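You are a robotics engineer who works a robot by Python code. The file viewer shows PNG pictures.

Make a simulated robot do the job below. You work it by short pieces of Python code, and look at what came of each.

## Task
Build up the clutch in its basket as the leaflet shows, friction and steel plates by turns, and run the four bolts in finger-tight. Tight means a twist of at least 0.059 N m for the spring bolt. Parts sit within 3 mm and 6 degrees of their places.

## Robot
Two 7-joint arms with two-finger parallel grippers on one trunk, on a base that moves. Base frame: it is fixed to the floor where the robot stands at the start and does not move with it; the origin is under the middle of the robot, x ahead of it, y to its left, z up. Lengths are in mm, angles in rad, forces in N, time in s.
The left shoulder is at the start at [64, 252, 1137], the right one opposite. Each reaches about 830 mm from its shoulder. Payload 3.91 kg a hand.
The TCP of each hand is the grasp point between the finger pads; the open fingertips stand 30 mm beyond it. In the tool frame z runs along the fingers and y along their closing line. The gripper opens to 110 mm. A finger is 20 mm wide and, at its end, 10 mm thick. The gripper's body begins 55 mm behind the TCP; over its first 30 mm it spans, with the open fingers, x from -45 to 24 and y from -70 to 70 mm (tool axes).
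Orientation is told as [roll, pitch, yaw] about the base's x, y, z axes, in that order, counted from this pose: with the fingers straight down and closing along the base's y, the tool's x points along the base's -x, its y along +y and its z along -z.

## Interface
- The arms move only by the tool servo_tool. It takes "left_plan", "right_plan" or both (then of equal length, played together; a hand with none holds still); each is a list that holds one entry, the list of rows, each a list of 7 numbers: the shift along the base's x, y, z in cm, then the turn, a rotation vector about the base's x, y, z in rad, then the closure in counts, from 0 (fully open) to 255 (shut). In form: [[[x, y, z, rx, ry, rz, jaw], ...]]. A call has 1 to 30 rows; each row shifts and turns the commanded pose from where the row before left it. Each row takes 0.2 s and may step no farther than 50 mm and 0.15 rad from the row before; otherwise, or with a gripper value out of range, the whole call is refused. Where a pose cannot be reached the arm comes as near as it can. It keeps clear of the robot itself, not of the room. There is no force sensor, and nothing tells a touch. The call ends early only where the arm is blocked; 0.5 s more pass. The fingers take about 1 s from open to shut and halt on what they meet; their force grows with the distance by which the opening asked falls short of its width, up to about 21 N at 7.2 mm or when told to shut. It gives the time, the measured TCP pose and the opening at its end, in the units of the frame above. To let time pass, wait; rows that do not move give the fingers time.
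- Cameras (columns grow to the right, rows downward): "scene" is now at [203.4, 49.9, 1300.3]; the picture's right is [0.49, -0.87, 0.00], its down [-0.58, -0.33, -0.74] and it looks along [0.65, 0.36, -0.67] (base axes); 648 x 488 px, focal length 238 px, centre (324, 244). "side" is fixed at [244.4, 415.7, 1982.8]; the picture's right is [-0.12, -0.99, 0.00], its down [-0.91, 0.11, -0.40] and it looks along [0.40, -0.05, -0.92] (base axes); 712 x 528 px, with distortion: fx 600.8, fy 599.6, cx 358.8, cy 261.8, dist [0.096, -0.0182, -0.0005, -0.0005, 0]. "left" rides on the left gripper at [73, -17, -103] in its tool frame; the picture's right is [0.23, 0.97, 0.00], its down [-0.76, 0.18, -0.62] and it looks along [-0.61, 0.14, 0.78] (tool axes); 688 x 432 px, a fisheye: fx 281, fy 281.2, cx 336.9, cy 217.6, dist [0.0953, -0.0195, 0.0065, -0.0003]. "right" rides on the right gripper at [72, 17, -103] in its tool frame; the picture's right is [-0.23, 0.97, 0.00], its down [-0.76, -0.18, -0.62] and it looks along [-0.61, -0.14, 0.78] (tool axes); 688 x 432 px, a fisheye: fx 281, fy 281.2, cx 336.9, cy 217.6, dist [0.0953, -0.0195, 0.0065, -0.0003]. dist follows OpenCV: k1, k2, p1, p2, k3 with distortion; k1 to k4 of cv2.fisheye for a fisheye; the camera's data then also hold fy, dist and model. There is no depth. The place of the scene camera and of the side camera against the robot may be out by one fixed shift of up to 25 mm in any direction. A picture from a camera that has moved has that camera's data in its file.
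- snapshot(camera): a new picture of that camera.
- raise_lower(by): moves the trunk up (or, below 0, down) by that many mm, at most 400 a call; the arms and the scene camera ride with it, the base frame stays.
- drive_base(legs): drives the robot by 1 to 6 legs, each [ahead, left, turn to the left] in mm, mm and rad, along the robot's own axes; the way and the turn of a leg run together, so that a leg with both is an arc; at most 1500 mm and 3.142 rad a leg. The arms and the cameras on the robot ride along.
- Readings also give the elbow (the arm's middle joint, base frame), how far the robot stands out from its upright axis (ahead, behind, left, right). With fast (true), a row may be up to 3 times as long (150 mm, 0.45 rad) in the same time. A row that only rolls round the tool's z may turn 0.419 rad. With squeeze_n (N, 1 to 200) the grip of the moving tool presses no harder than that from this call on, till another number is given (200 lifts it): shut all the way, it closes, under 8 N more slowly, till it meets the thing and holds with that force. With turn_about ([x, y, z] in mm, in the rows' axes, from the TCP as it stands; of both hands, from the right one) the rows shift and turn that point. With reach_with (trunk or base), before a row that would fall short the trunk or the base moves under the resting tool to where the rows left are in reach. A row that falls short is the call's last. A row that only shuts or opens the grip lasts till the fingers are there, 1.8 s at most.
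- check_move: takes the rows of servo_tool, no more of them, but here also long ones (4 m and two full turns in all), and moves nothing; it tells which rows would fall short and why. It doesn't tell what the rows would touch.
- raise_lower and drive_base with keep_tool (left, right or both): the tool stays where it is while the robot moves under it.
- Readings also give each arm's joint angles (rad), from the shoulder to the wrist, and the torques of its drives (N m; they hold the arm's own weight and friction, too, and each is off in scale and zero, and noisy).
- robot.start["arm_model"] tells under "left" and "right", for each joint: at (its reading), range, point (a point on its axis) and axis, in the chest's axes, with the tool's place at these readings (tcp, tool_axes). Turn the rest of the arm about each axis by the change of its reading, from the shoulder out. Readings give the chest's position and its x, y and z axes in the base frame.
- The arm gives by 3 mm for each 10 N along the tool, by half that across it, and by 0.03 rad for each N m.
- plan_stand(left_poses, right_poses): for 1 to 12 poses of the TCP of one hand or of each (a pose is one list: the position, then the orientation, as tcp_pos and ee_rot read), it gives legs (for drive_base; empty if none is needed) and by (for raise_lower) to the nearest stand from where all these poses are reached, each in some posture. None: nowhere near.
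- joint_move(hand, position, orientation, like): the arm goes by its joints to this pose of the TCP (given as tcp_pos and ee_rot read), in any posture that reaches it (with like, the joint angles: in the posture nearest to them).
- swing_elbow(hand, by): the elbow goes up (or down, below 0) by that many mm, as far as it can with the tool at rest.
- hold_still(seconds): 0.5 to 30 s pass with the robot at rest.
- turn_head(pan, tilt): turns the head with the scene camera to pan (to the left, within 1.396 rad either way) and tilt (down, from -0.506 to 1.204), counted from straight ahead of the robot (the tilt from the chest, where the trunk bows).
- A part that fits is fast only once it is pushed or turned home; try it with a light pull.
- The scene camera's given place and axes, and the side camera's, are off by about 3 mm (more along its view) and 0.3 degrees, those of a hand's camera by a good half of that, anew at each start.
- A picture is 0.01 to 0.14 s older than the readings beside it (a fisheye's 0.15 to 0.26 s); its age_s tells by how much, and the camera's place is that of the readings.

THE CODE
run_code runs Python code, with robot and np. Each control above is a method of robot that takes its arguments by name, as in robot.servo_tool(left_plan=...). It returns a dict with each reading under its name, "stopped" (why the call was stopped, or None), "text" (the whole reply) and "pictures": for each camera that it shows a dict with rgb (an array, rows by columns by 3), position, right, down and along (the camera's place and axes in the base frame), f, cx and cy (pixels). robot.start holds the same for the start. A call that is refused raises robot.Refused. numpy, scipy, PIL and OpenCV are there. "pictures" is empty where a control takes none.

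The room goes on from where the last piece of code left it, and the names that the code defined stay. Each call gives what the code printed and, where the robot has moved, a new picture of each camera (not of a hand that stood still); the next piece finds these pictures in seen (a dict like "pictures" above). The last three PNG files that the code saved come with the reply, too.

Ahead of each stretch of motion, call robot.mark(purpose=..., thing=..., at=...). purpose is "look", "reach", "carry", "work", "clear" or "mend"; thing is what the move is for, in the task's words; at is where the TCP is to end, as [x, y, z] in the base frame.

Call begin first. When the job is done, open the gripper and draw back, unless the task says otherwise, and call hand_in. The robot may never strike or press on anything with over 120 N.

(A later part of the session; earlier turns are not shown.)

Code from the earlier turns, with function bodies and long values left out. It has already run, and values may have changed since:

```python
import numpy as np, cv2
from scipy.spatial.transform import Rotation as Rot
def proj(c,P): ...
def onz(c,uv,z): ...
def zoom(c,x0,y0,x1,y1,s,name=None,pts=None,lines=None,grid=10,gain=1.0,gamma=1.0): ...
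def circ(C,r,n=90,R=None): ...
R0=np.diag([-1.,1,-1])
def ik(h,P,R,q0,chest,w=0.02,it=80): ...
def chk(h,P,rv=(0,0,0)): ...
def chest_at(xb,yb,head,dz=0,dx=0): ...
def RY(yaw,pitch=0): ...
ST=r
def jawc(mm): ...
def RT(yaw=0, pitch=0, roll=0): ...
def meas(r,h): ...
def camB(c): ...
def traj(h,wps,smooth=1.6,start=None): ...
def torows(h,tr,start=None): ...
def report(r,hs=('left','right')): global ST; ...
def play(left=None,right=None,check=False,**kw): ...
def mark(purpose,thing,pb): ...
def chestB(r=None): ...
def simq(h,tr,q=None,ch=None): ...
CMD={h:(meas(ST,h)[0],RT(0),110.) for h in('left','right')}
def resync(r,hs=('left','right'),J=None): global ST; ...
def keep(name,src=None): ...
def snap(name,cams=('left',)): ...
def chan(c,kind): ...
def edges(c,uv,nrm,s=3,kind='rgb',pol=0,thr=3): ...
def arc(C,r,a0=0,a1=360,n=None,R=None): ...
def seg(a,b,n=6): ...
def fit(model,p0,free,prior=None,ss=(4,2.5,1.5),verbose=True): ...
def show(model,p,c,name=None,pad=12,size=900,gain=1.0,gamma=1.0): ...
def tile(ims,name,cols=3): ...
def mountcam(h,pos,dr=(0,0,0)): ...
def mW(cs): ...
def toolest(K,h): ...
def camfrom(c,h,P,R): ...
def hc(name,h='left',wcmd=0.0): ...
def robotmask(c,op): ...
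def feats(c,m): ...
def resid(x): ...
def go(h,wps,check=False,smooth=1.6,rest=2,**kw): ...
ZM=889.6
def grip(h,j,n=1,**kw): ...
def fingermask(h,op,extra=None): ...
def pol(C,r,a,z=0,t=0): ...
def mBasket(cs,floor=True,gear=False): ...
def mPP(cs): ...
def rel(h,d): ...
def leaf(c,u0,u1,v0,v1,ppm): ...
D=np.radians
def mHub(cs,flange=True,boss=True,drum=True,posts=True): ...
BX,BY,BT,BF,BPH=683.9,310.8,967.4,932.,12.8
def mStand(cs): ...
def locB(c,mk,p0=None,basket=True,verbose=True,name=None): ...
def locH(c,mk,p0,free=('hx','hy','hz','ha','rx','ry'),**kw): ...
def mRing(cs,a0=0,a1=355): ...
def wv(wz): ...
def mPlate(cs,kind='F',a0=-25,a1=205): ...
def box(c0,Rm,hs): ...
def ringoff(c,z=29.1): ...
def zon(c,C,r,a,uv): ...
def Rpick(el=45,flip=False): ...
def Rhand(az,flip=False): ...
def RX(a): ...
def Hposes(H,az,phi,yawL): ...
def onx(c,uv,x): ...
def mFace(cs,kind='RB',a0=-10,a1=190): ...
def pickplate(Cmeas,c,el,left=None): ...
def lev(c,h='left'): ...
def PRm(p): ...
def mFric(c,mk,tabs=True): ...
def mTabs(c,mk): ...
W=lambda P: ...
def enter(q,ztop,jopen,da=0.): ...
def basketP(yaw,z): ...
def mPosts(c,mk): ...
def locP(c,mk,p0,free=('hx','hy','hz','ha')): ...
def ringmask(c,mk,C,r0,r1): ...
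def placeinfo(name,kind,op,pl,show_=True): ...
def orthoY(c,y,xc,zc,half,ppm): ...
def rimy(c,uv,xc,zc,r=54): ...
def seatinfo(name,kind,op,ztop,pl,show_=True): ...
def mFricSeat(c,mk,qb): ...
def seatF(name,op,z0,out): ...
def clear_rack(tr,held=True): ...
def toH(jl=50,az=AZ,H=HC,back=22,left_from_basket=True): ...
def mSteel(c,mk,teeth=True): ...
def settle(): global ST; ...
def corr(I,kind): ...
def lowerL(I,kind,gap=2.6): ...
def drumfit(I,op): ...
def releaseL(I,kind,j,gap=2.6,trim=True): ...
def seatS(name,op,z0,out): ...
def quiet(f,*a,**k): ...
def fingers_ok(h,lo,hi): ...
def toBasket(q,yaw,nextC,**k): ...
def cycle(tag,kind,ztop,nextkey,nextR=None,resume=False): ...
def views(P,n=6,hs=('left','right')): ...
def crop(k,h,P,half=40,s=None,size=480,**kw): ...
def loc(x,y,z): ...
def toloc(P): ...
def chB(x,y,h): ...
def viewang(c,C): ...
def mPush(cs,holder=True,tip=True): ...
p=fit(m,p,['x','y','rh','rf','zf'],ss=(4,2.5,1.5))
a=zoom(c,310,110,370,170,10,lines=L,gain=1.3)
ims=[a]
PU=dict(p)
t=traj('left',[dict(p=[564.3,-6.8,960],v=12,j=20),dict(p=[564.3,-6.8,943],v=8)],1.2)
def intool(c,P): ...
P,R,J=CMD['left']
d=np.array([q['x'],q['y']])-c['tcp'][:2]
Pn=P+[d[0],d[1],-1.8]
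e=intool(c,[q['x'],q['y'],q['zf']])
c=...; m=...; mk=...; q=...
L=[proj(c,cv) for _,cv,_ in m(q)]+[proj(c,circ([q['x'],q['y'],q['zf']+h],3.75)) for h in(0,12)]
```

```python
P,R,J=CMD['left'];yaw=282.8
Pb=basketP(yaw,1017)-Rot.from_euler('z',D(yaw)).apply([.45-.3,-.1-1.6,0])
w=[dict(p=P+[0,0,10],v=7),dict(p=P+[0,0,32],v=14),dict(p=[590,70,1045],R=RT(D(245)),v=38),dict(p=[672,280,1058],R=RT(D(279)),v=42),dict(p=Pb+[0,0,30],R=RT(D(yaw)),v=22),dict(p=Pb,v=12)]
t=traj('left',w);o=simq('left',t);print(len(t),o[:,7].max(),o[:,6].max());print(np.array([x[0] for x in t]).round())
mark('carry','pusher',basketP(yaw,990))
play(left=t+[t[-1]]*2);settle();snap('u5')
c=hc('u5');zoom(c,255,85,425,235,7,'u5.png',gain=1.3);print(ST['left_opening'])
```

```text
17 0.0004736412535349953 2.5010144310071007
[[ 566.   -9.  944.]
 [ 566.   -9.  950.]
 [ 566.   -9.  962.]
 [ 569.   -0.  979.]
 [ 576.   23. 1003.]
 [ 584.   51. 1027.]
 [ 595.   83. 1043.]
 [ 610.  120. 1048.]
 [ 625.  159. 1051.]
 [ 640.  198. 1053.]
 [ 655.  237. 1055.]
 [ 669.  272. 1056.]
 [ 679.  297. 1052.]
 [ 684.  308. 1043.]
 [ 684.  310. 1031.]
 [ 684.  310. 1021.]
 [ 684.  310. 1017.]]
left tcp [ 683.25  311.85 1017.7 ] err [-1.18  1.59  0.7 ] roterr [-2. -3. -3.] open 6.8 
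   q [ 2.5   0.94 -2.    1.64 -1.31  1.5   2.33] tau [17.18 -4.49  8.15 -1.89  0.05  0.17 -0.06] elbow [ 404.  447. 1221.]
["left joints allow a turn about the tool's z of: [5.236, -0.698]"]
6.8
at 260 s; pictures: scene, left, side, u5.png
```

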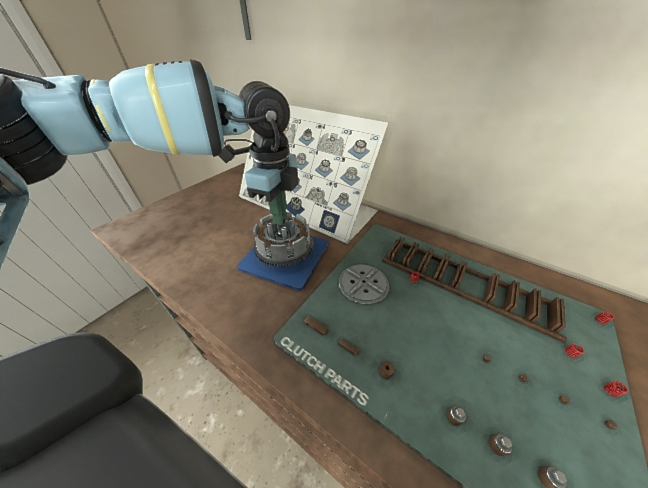

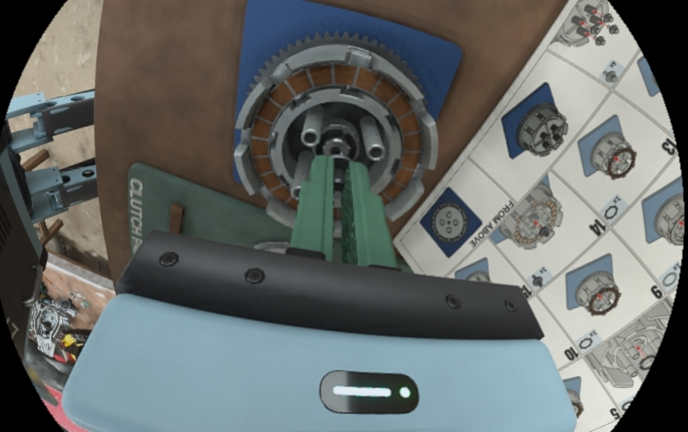

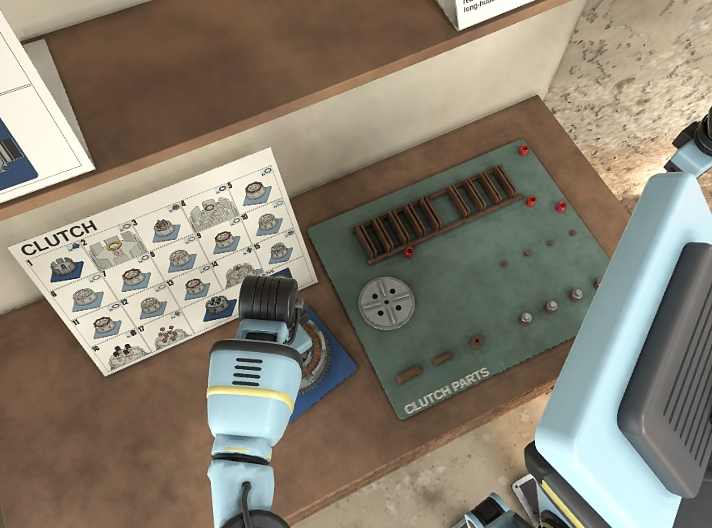

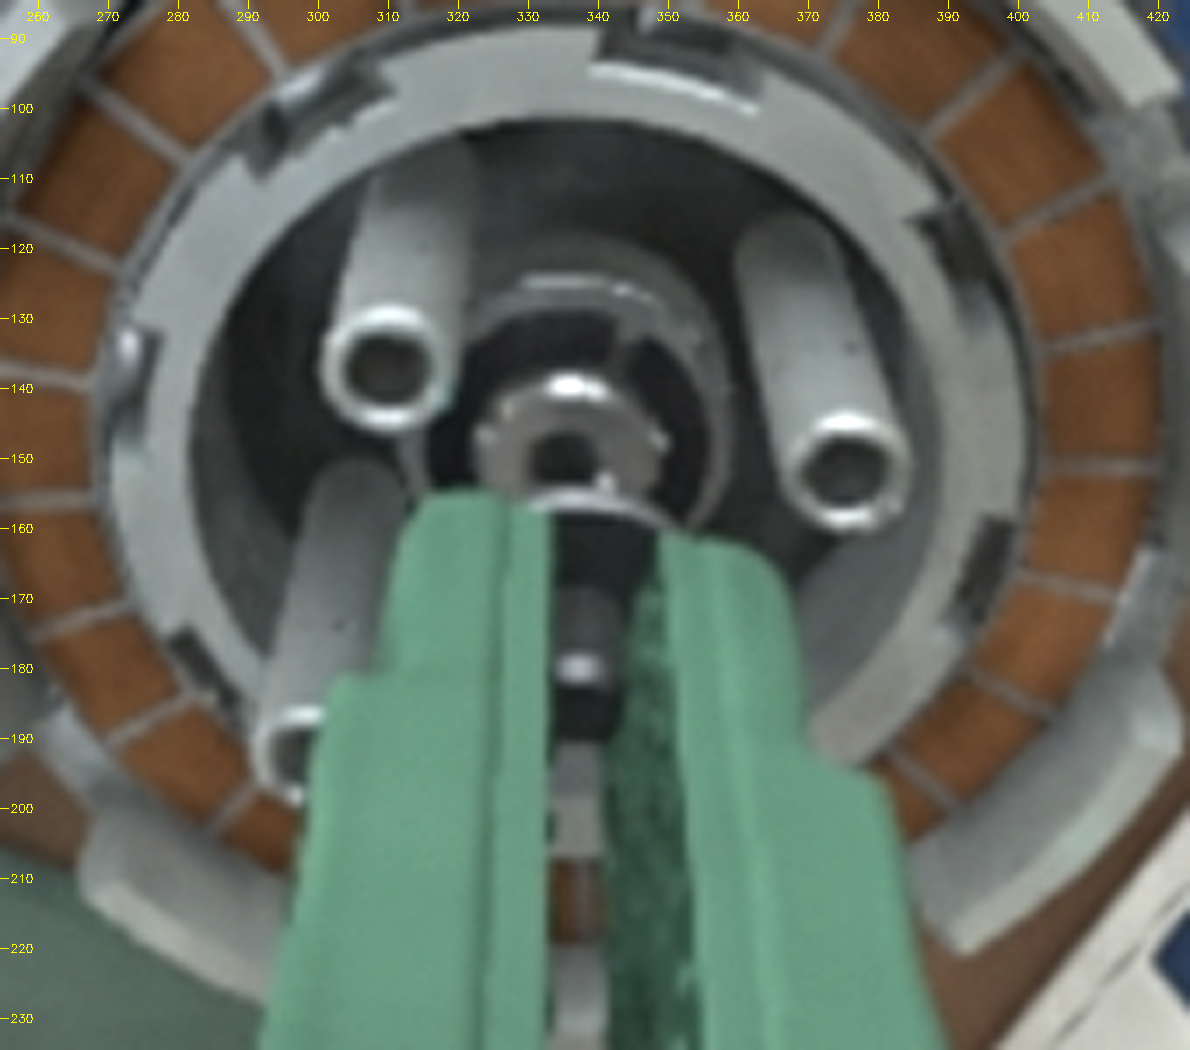

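```python
def axisinfo(name,op=None,verbose=False,posts=True):
    c=hc(name);op=op or ST['left_opening'];mk=fingermask('left',op);yaw=np.degrees(np.arctan2(-c['toolR'][1,0],-c['toolR'][0,0]));b0=basketP(yaw,0)
    qb=locB(c,mk,dict(x=b0[0],y=b0[1]),verbose=True)
    qp=locP(c,mk,dict(hx=qb['x'],hy=qb['y'],hz=qb['zt']-33.6,ha=BPH)) if posts else None
    qp2=locP(c,mk,dict(qp,hz=qb['zt']-33.6),('hx','hy','ha')) if posts else None
    return c,mk,qb,qp,qp2
c,mk,qb,qp,qp2=axisinfo('u5')
def mShaft(c,mk):
    v=viewang(c,(682.5,311))
    def m(p):
        C=[p['x'],p['y'],p['z']]
        return [(c,arc(C,p['ro'],v-95,v-25,10),dict(mask=mk,thr=4)),(c,arc(C,p['ro'],v+25,v+95,10),dict(mask=mk,thr=4)),(c,arc(C,p['ri'],v-100,v+100,14),dict(mask=mk,thr=4))]
    return m
qs=fit(mShaft(c,mk),dict(x=qb['x'],y=qb['y'],z=qb['zt']-13,ro=8.3,ri=3.3),['x','y','ro','ri'],ss=(2.5,1.5))
for n,Pq in(('basket',(qb['x'],qb['y'],955)),('posts',(qp2['hx'],qp2['hy'],955)),('shaft',(qs['x'],qs['y'],qs['z']))):print(n,intool(c,Pq))
W=lambda v:c['tcp']+c['toolR']@R0@np.array(v,float)
L=[proj(c,cv) for _,cv,_ in mShaft(c,mk)(qs)]+[proj(c,circ(W([.45,-.1,z]),r)) for z,r in((-34.3,10.3),(-19.8,3.6))]+[proj(c,circ(W([.45,-.1,qs['z']-c['tcp'][2]]),3))]
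zoom(c,310,125,370,200,14,'u5f.png',lines=L,gain=1.3);print(c['tcp'],c['toolR'][:,2])
```

```text
n 133 med|r| 0.12 x=682.39(0.03) y=309.74(0.03) zt=967.69(0.07) sa=12.68(0.06)
n 56 med|r| 0.32 hx=682.13(0.09) hy=310.53(0.13) hz=934.48(0.30) ha=12.34(0.14)
n 56 med|r| 0.29 hx=682.22(0.06) hy=310.38(0.05) ha=12.38(0.14)
n 30 med|r| 0.16 x=682.19(0.07) y=309.76(0.12) ro=8.71(0.09) ri=3.22(0.10)
basket [  1.73  -0.62 -62.97]
posts [  1.06  -0.64 -62.97]
shaft [  1.67  -0.8  -63.28]
[ 682.44  311.68 1017.97] [ 0. -0. -1.]
at 260 s; pictures: u5f.png
```

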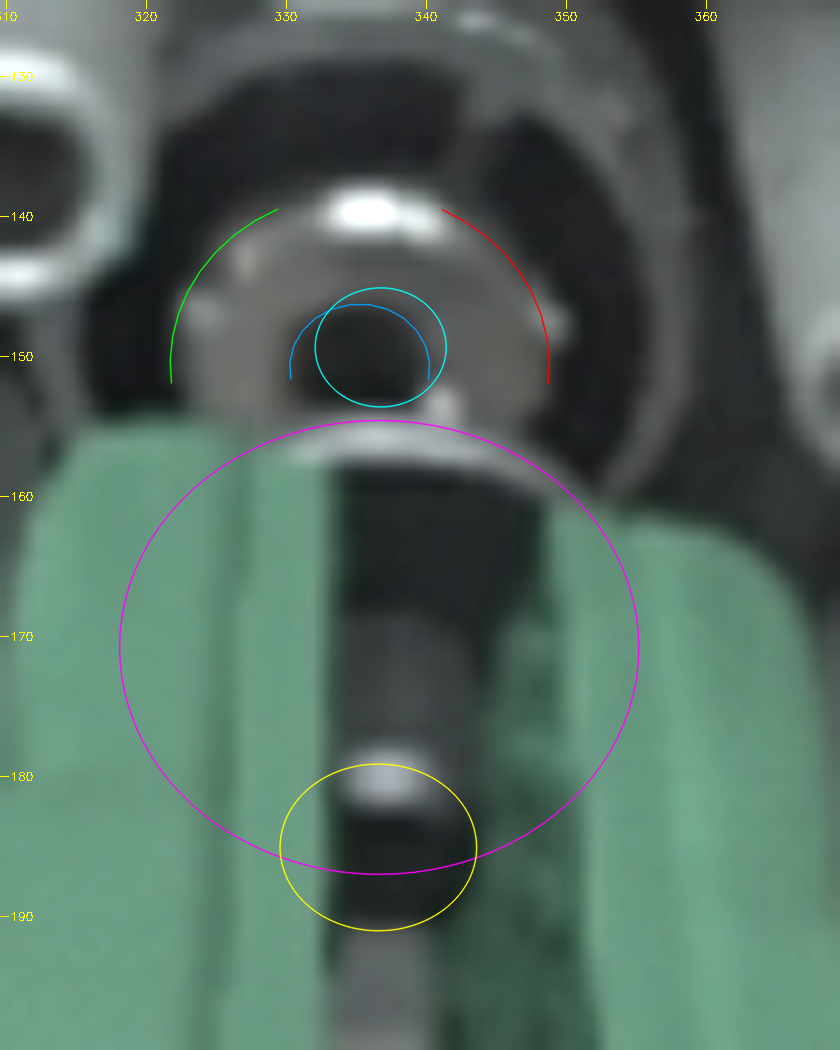

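```python
def toolmove(c,v):return c['toolR']@R0@np.array([v[0],v[1],0.])
P,R,J=CMD['left'];d=toolmove(c,(1.05,-.6));d[2]=-10
t=traj('left',[dict(p=P+d,v=5)],1.2);play(left=t+[t[-1]]*2);settle();snap('u6')
c,mk,qb,qp,qp2=axisinfo('u6')
for n,Pq in(('basket',(qb['x'],qb['y'],955)),('posts',(qp2['hx'],qp2['hy'],955))):print(n,intool(c,Pq))
L=[proj(c,circ(W([.45,-.1,z]),r)) for z,r in((-34.3,10.3),(-19.8,3.6))]+[proj(c,circ(W([.45,-.1,qb['zt']-13-c['tcp'][2]]),r)) for r in(3,8.5)]
zoom(c,310,125,370,200,12,'u6f.png',lines=L,gain=1.3);print(c['tcp'],c['toolR'][:,2])
```

```text
left tcp [ 682.04  310.78 1007.9 ] err [-2.04  1.68  0.9 ] roterr [-2. -3. -3.] open 6.8 
   q [ 2.48  0.94 -2.01  1.65 -1.32  1.48  2.34] tau [17.35 -4.39  8.2  -1.94  0.09  0.12  0.01] elbow [ 404.  447. 1217.]
["left joints allow a turn about the tool's z of: [5.236, -0.698]"]
n 125 med|r| 0.11 x=683.00(0.03) y=309.24(0.03) zt=967.89(0.07) sa=12.69(0.06)
n 50 med|r| 0.25 hx=682.68(0.09) hy=310.08(0.12) hz=934.69(0.26) ha=12.43(0.14)
n 50 med|r| 0.28 hx=682.78(0.06) hy=309.90(0.04) ha=12.44(0.14)
basket [  1.37   0.09 -53.21]
posts [  0.68   0.02 -53.21]
[ 682.43  310.71 1008.21] [ 0. -0. -1.]
at 262 s; pictures: scene, left, side, u6f.png
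```

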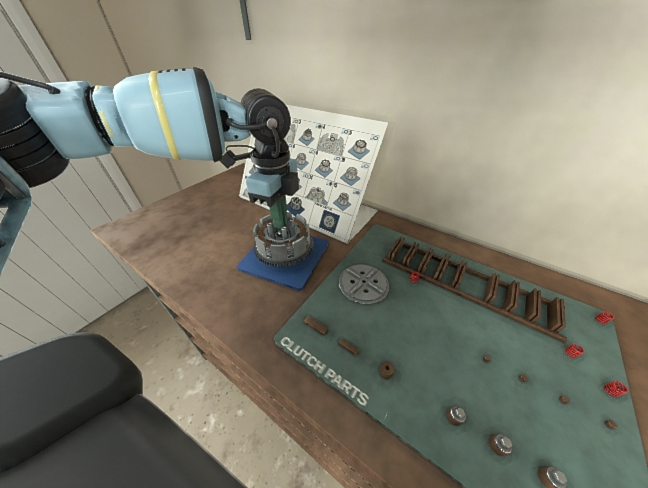

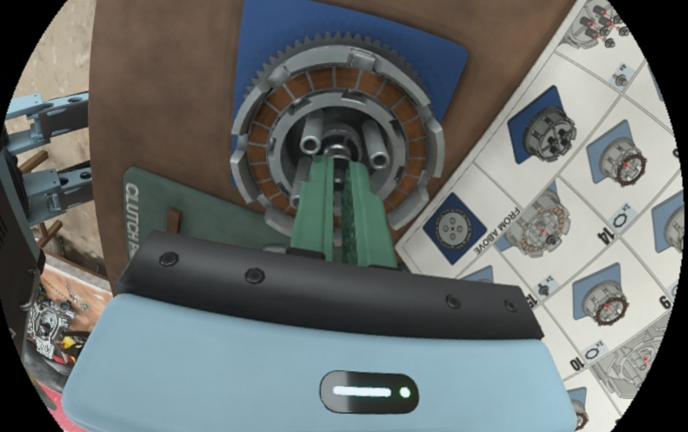

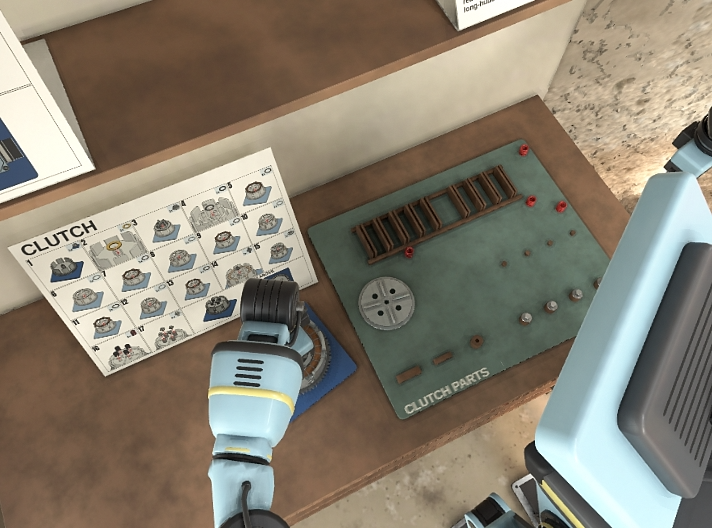

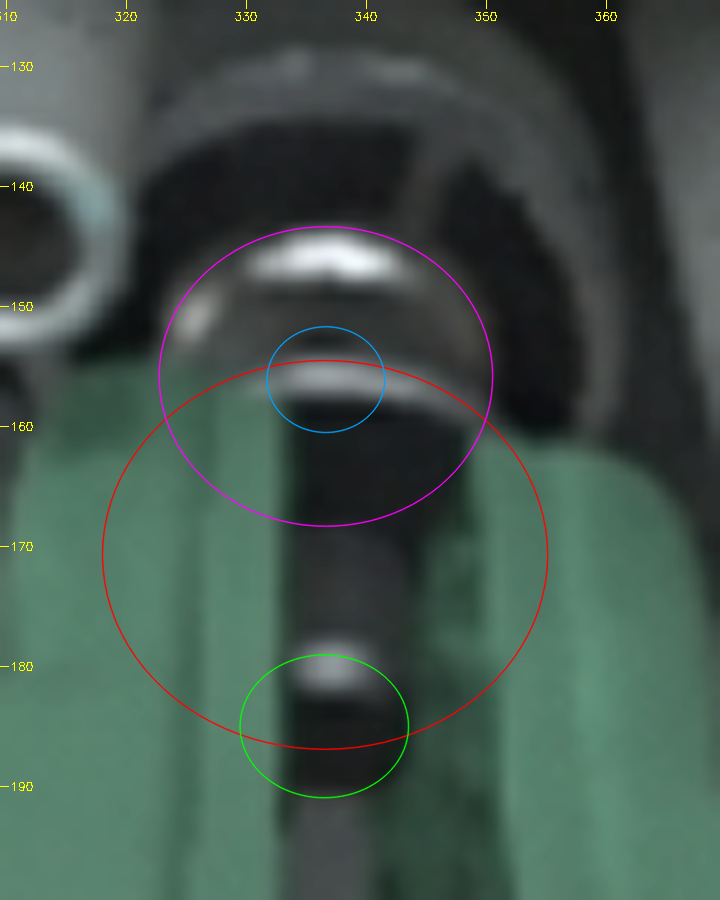

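```python
def zinfo():
    p,R=meas(ST,'left');t=ST['left_joint torques'];return dict(z=round(p[2],1),lag=round(p[2]-CMD['left'][0][2],1),t1=t[0],t3=t[2],op=ST['left_opening'])
P,R,J=CMD['left'];d=toolmove(c,(.5,.1))
t=traj('left',[dict(p=P+d+[0,0,-2],t=1),dict(p=P+d+[0,0,-10],v=3)],1.2);quiet(play,left=t+[t[-1]]*2);z1=zinfo();print(z1)
if z1['lag']<2.0 and z1['t1']>15.5:
    P,R,J=CMD['left'];t=traj('left',[dict(p=P+[0,0,-8],v=3)],1.2);quiet(play,left=t+[t[-1]]*2);print(zinfo())
settle();print(zinfo());snap('u7');c,mk,qb,qp,qp2=axisinfo('u7')
for n,Pq in(('basket',(qb['x'],qb['y'],qb['zt']-12.4)),('posts',(qp2['hx'],qp2['hy'],955))):print(n,intool(c,Pq))
L=[proj(c,circ(W([.45,-.1,z]),r)) for z,r in((-34.3,10.3),(-19.8,3.6))]
zoom(c,295,125,385,200,10,'u7f.png',lines=L,gain=1.5)
```

```text
{'z': np.float64(997.8), 'lag': np.float64(0.8), 't1': 17.11, 't3': 8.41, 'op': 6.8}
{'z': np.float64(991.9), 'lag': np.float64(2.9), 't1': 15.09, 't3': 6.84, 'op': 6.8}
{'z': np.float64(991.9), 'lag': np.float64(2.9), 't1': 15.26, 't3': 7.12, 'op': 6.8}
n 115 med|r| 0.15 x=682.66(0.03) y=309.37(0.03) zt=967.68(0.07) sa=12.74(0.06)
n 28 med|r| 0.20 hx=682.32(0.09) hy=310.29(0.12) hz=934.71(0.25) ha=12.64(0.16)
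n 29 med|r| 0.16 hx=682.47(0.06) hy=310.04(0.05) ha=12.55(0.16)
basket [  0.97   0.14 -36.74]
posts [  0.27   0.1  -37.02]
at 266 s; pictures: scene, left, side, u7f.png
```

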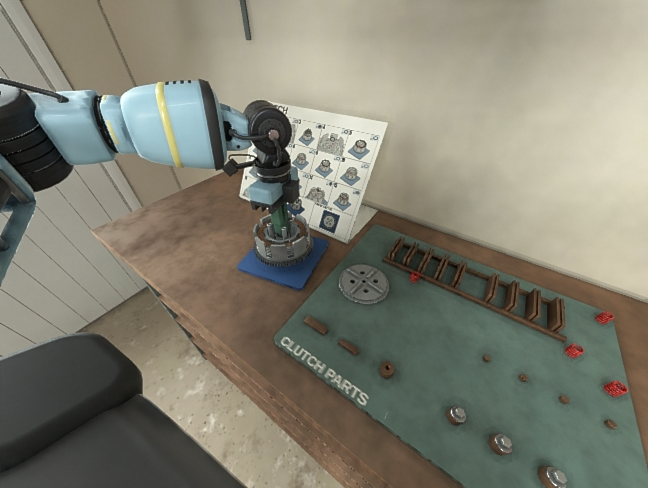

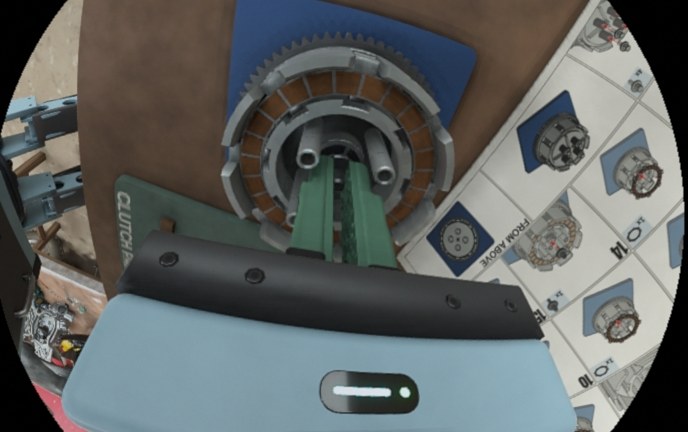

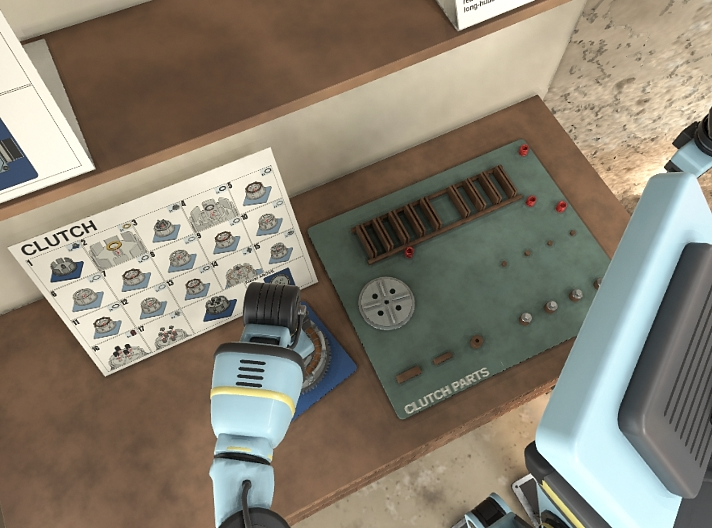

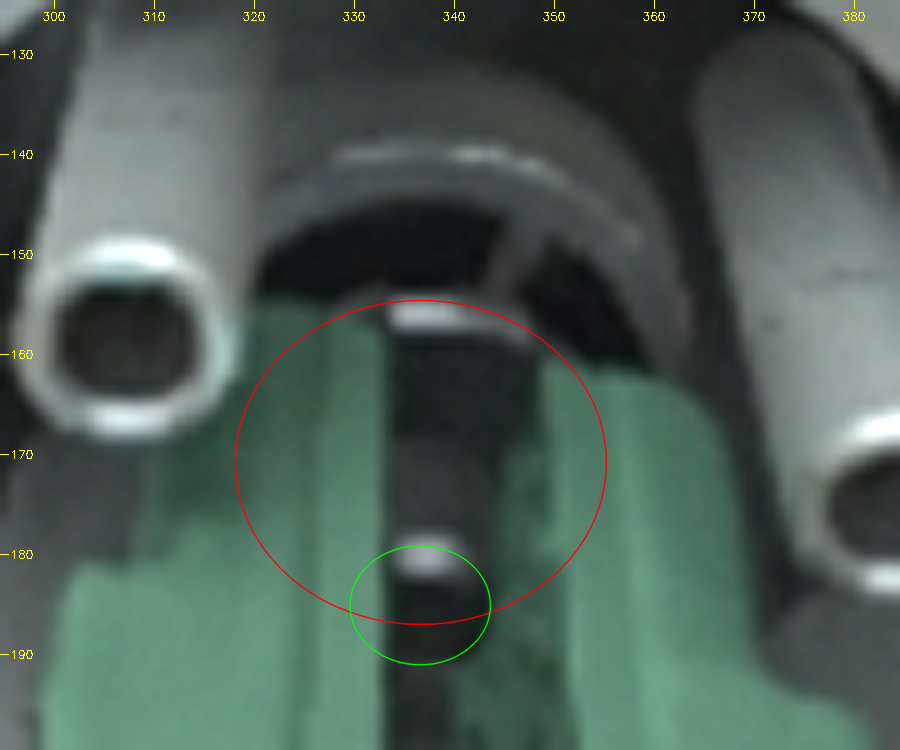

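```python
P,R,J=CMD['left']
mark('work','pusher',P+[0,0,-2.5])
quiet(play,left=[(P+[0,0,-2.5],R,0.)]*3);print(zinfo())
mark('clear','pusher',P+[0,0,3])
quiet(play,left=[(P+[0,0,1.5],R,8.),(P+[0,0,3],R,24.),(P+[0,0,3],R,24.)]);settle();print(zinfo());snap('u8')
c,mk,qb,qp,qp2=axisinfo('u8')
L=[proj(c,circ([qb['x'],qb['y'],z],r)) for z,r in((957.6,10.3),(972,3.6))]
zoom(c,295,125,385,200,10,'u8f.png',lines=L,gain=1.5)
```

```text
{'z': np.float64(991.9), 'lag': np.float64(5.4), 't1': 13.4, 't3': 5.68, 'op': 6.8}
{'z': np.float64(992.2), 'lag': np.float64(0.2), 't1': 17.36, 't3': 8.07, 'op': 23.7}
n 111 med|r| 0.11 x=682.38(0.03) y=310.03(0.03) zt=967.16(0.07) sa=12.71(0.06)
n 7 med|r| 0.26 hx=684.15(5930.29) hy=311.03(2204.24) hz=939.85(6.53) ha=24.61(14491.35)
n 5 med|r| 0.13 hx=686.27(0.10) hy=308.78(0.17) ha=27.60(0.24)
at 267 s; pictures: scene, left, side, u8f.png
```

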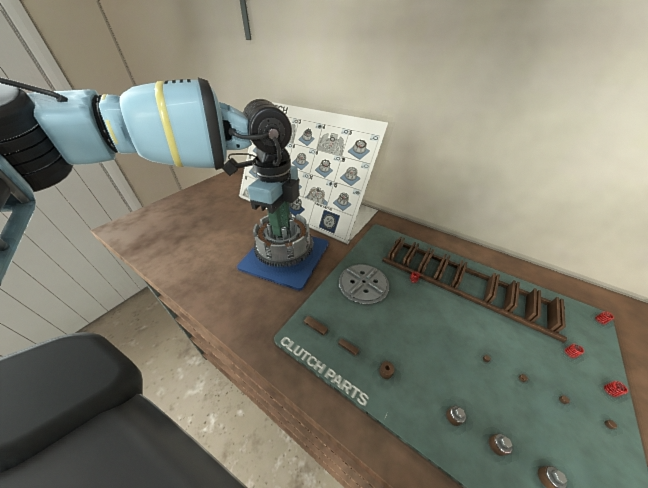

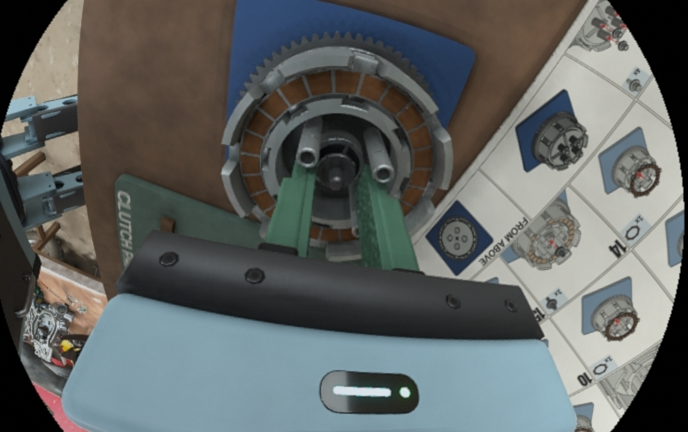

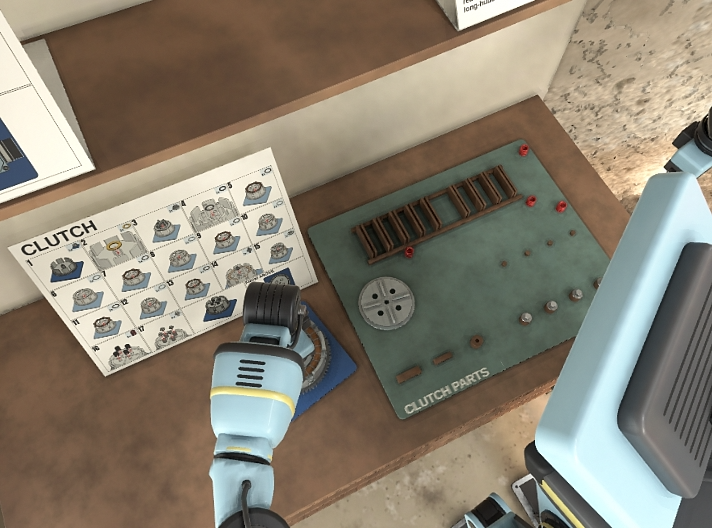

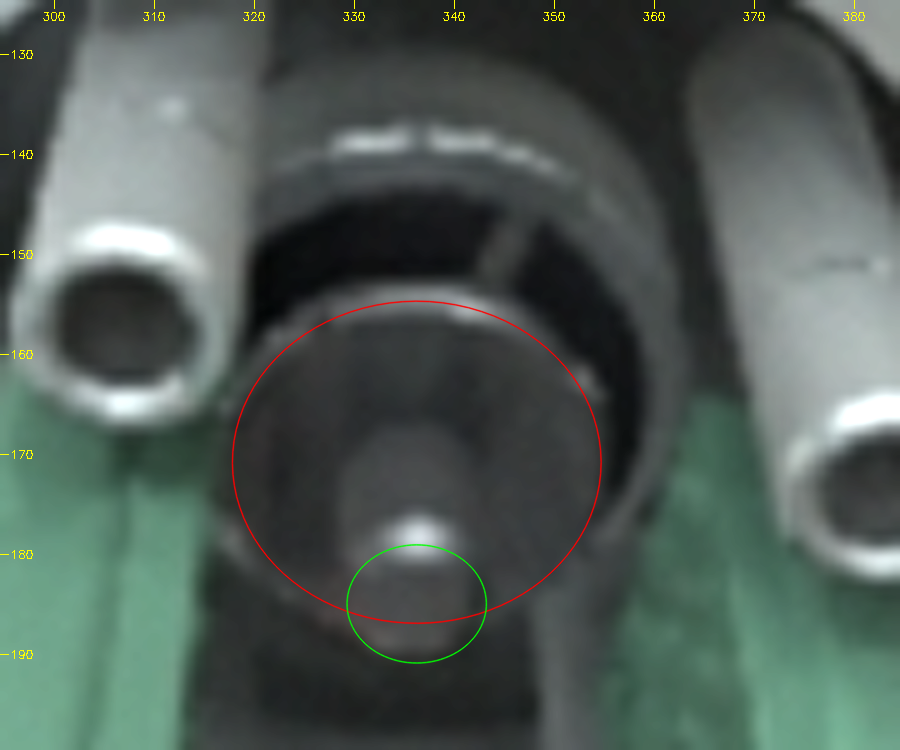

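```python
P,R,J=CMD['left']
w=[dict(p=P+[0,0,14],v=10),dict(p=[P[0],P[1],1032],v=22),dict(p=[695,215,1035],R=RT(D(271)),j=80,v=40),dict(p=[708.5,112,992],R=RT(D(261)),j=110,v=36),dict(p=[708.5,106,962],v=16)]
t=traj('left',w);o=simq('left',t);print(len(t),o[:,7].max(),o[:,6].max());print(np.array([np.r_[x[0],x[2]] for x in t]).round())
mark('reach','pressure plate',[707.5,107.5,926])
play(left=t+[t[-1]]*2);settle();snap('k1')
c=hc('k1');zoom(c,205,45,475,265,5,'k1.png',gain=1.3)
```

```text
12 0.0010652326190711554 2.37598409281759
[[ 684.  309.  995.   24.]
 [ 684.  309. 1005.   24.]
 [ 684.  307. 1021.   31.]
 [ 687.  288. 1032.   54.]
 [ 691.  251. 1034.   77.]
 [ 695.  215. 1031.   88.]
 [ 699.  182. 1021.   97.]
 [ 703.  150. 1008.  106.]
 [ 707.  122.  994.  110.]
 [ 708.  110.  980.  110.]
 [ 708.  107.  967.  110.]
 [ 708.  106.  962.  110.]]
left tcp [706.9 107.  963.7] err [-1.6  1.   1.7] roterr [ 0.  1. -3.] open 110.0 
   q [ 2.35  0.49 -1.96  1.62 -1.3   1.33  2.36] tau [20.65 -0.55  8.08 -1.76 -0.04  0.07 -0.01] elbow [ 508.  334. 1220.]
["left joints allow a turn about the tool's z of: [5.411, -0.698]"]
at 271 s; pictures: scene, left, side, k1.png
```

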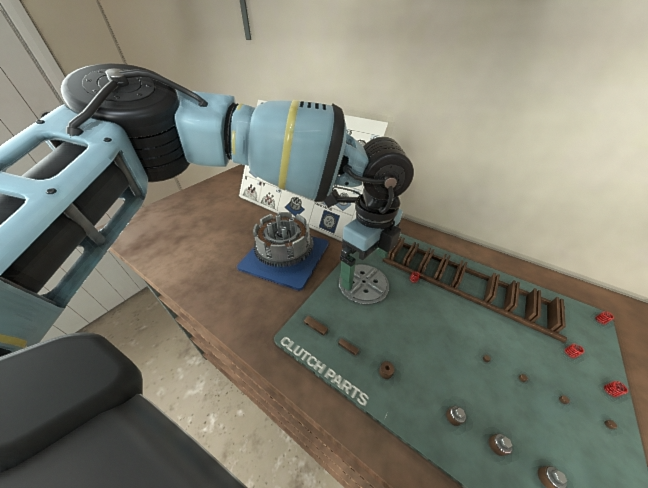

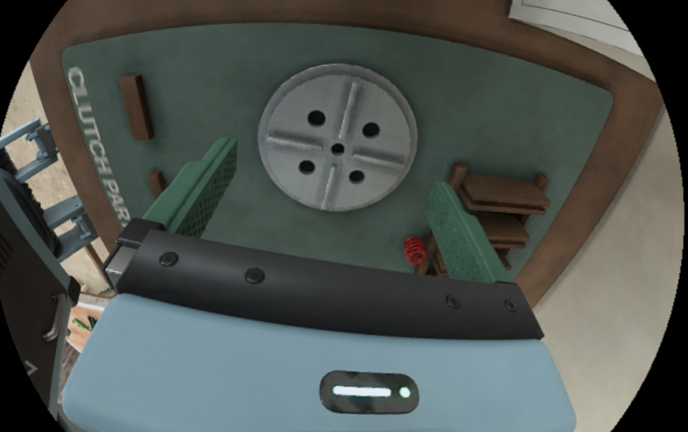

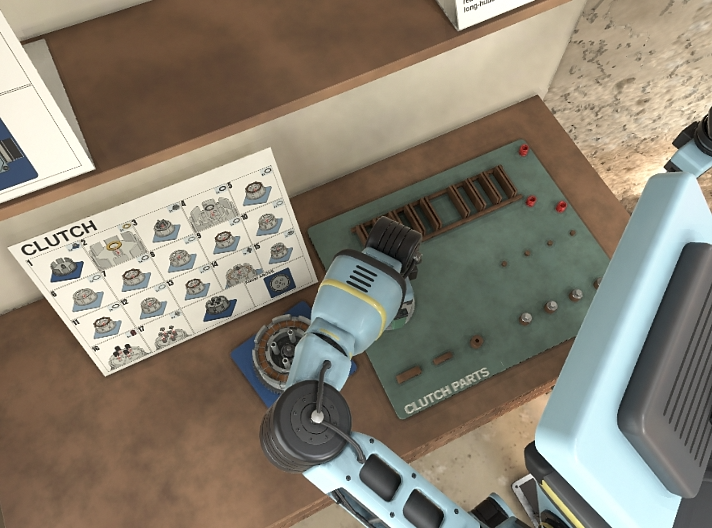

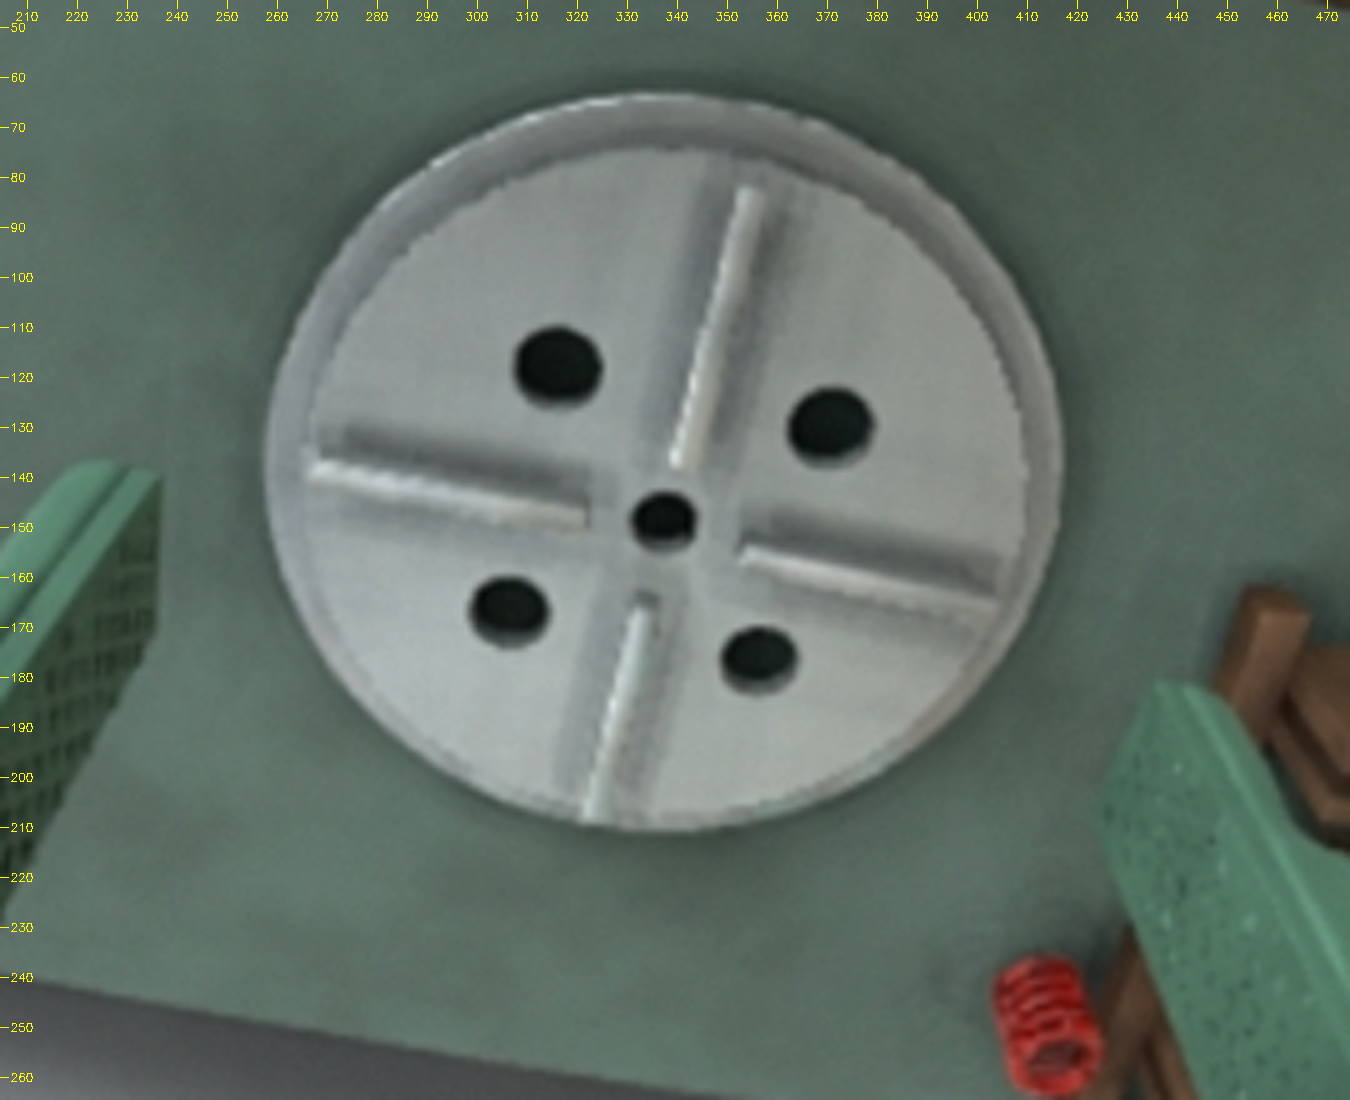

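```python
def mPl(c,mk,full=False):
    def m(p):
        C=np.array([p['x'],p['y'],p['z']]);Rt=Rot.from_rotvec(np.radians([p.get('rx',0),p.get('ry',0),0]))
        T=lambda P:Rt.apply(np.array(P)-C)+C
        v=viewang(c,C if not hasattr(m,'C0') else m.C0);o=dict(mask=mk,thr=5,kind='gray');L=[]
        if not hasattr(m,'v'):m.v=v
        v=m.v
        for k in range(4):L.append((c,T(arc(pol(C,25,p['a']+45+90*k,C[2]),p['hr'],v-110,v+110,16)),o))
        L.append((c,T(arc(C,p['cr'],v-110,v+110,14)),o))
        if full:
            o=dict(mask=mk,thr=2,kind='gray')
            L.append((c,T(arc(C,p['r1'],v-75,v+75,30)),o))
            L.append((c,T(arc(C-[0,0,p['h1']],p['r2'],v+100,v+260,30)),o))
            L.append((c,T(arc(C-[0,0,p['h2']],p['r2'],v-70,v+70,30)),o))
        return L
    return m
c=hc('k1');mk=fingermask('left',110)
p=dict(x=708,y=106.5,z=899,a=261,hr=5.7,cr=4.3,r1=48,r2=54,h1=6,h2=10)
p=fit(mPl(c,mk),p,['x','y','z','a','hr','cr'],ss=(4,2.5,1.5))
p=fit(mPl(c,mk,True),p,['x','y','z','a','hr','cr','r1','r2','h1','h2'],ss=(3,2,1.5))
show(mPl(c,mk,True),p,c,'k1f.png',gain=1.2,size=1100);print(intool(c,[p['x'],p['y'],p['z']]),c['tcp'])
PPm=dict(p)
ims=[]
for k in('r2','f5c'):
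    h='left' if k=='r2' else 'right';cc=hc(k,h)
    L=[proj(cc,circ([p['x'],p['y'],p['z']-dz],r)) for dz,r in((0,p['r1']),(p['h1'],p['r2']),(p['h2'],p['r2']))]
    ims+= [crop(k,h,(707.5,107.5,898),62,size=700,gain=1.3),crop(k,h,(707.5,107.5,898),62,size=700,gain=1.3,lines=L)]
tile(ims,'k1g.png',cols=2)
```

```text
n 78 med|r| 0.09 x=707.19(0.03) y=105.35(0.13) z=896.17(0.26) a=261.20(0.09) hr=5.42(0.04) cr=4.27(0.06)
n 168 med|r| 0.13 x=707.17(0.03) y=105.39(0.13) z=896.15(0.27) a=261.21(0.09) hr=5.39(0.04) cr=4.25(0.06) r1=47.89(0.09) r2=53.98(0.10) h1=3.98(0.17) h2=5.35(0.46)
[  2.09   0.73 -67.9 ] [706.73 107.61 964.04]
at 271 s; pictures: k1f.png, k1g.png
```

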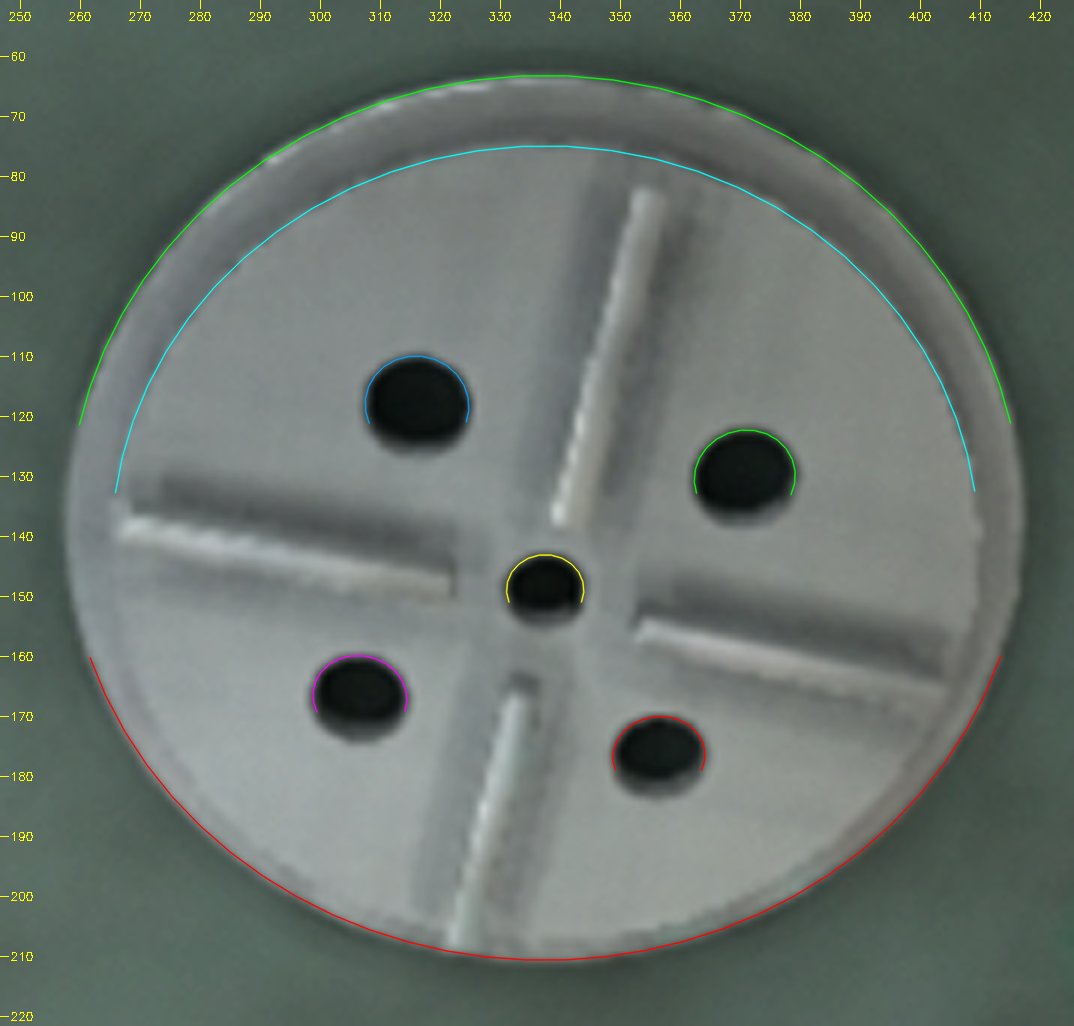

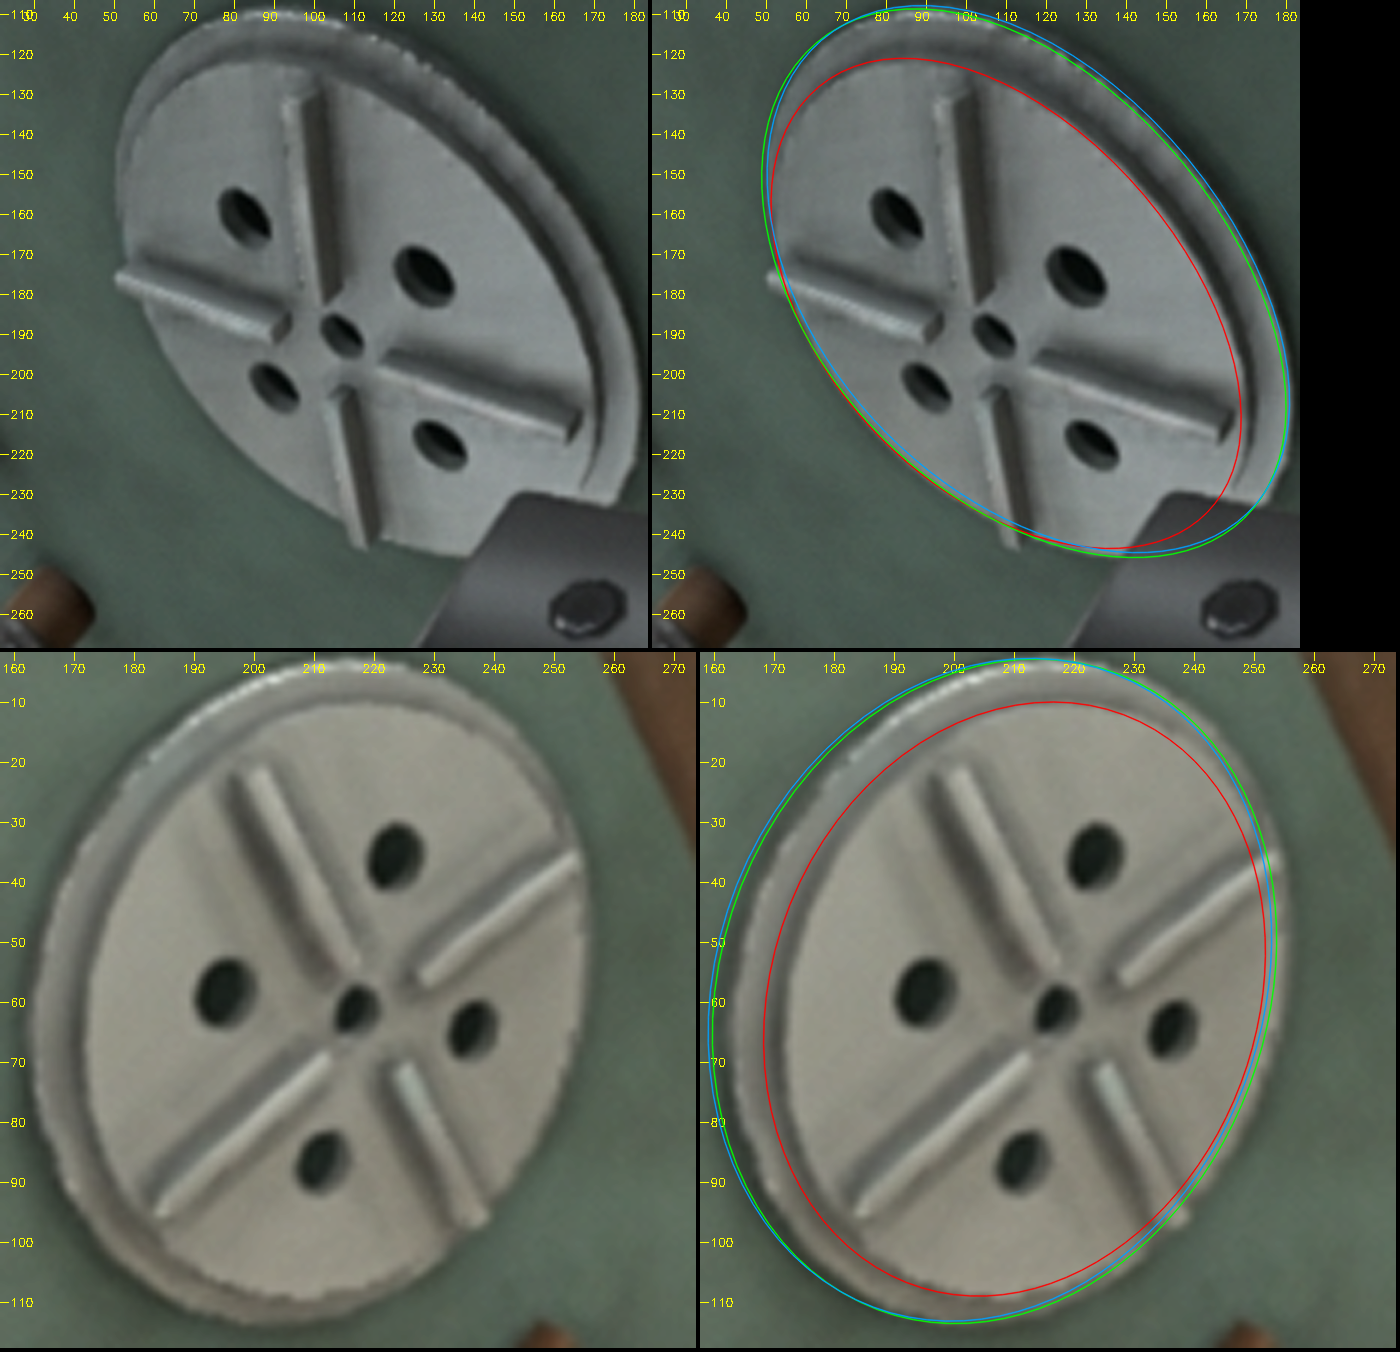

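```python
P,R,J=CMD['left'];d=np.array([p['x'],p['y']])-c['tcp'][:2];Rn=RT(D(261.3))
t=traj('left',[dict(p=[P[0]+d[0],P[1]+d[1],944],R=Rn,j=105,v=13),dict(p=[P[0]+d[0],P[1]+d[1],926],v=8)],1.2)
play(left=t+[t[-1]]*2);settle();snap('k2')
def plinfo(name,p0,tilt=False):
    c=hc(name);mk=fingermask('left',ST['left_opening']);yaw=np.degrees(np.arctan2(-c['toolR'][1,0],-c['toolR'][0,0]))%360
    q=fit(mPl(c,mk,True),p0,['x','y','z','a']+(['rx','ry'] if tilt else []),ss=(4,2.5,1.5))
    e=intool(c,[q['x'],q['y'],q['z']]);print('plate in tool',e,'angle %.2f'%((q['a']-yaw+45)%90-45),'tcp',c['tcp']);return c,q,e
c,p,e=plinfo('k2',p);show(mPl(c,mk,True),p,c,'k2f.png',gain=1.2,size=1000,pad=30);print(zinfo())
```

```text
left tcp [707.96 104.53 927.1 ] err [-0.99  0.75  1.1 ] roterr [ 0.  1. -7.] open 104.7 
   q [ 2.29  0.48 -1.98  1.61 -1.35  1.28  2.38] tau [20.65 -1.45  7.91 -1.27  0.03  0.08 -0.02] elbow [ 515.  333. 1198.]
["left joints allow a turn about the tool's z of: [5.411, -0.873]"]
n 164 med|r| 0.17 x=707.09(0.02) y=105.12(0.03) z=896.19(0.07) a=261.20(0.08)
plate in tool [ -0.64  -0.64 -31.15] angle 0.37 tcp [707.62 104.39 927.34]
{'z': np.float64(927.2), 'lag': np.float64(1.2), 't1': 20.94, 't3': 8.05, 'op': 104.7}
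at 273 s; pictures: scene, left, side, k2f.png
```

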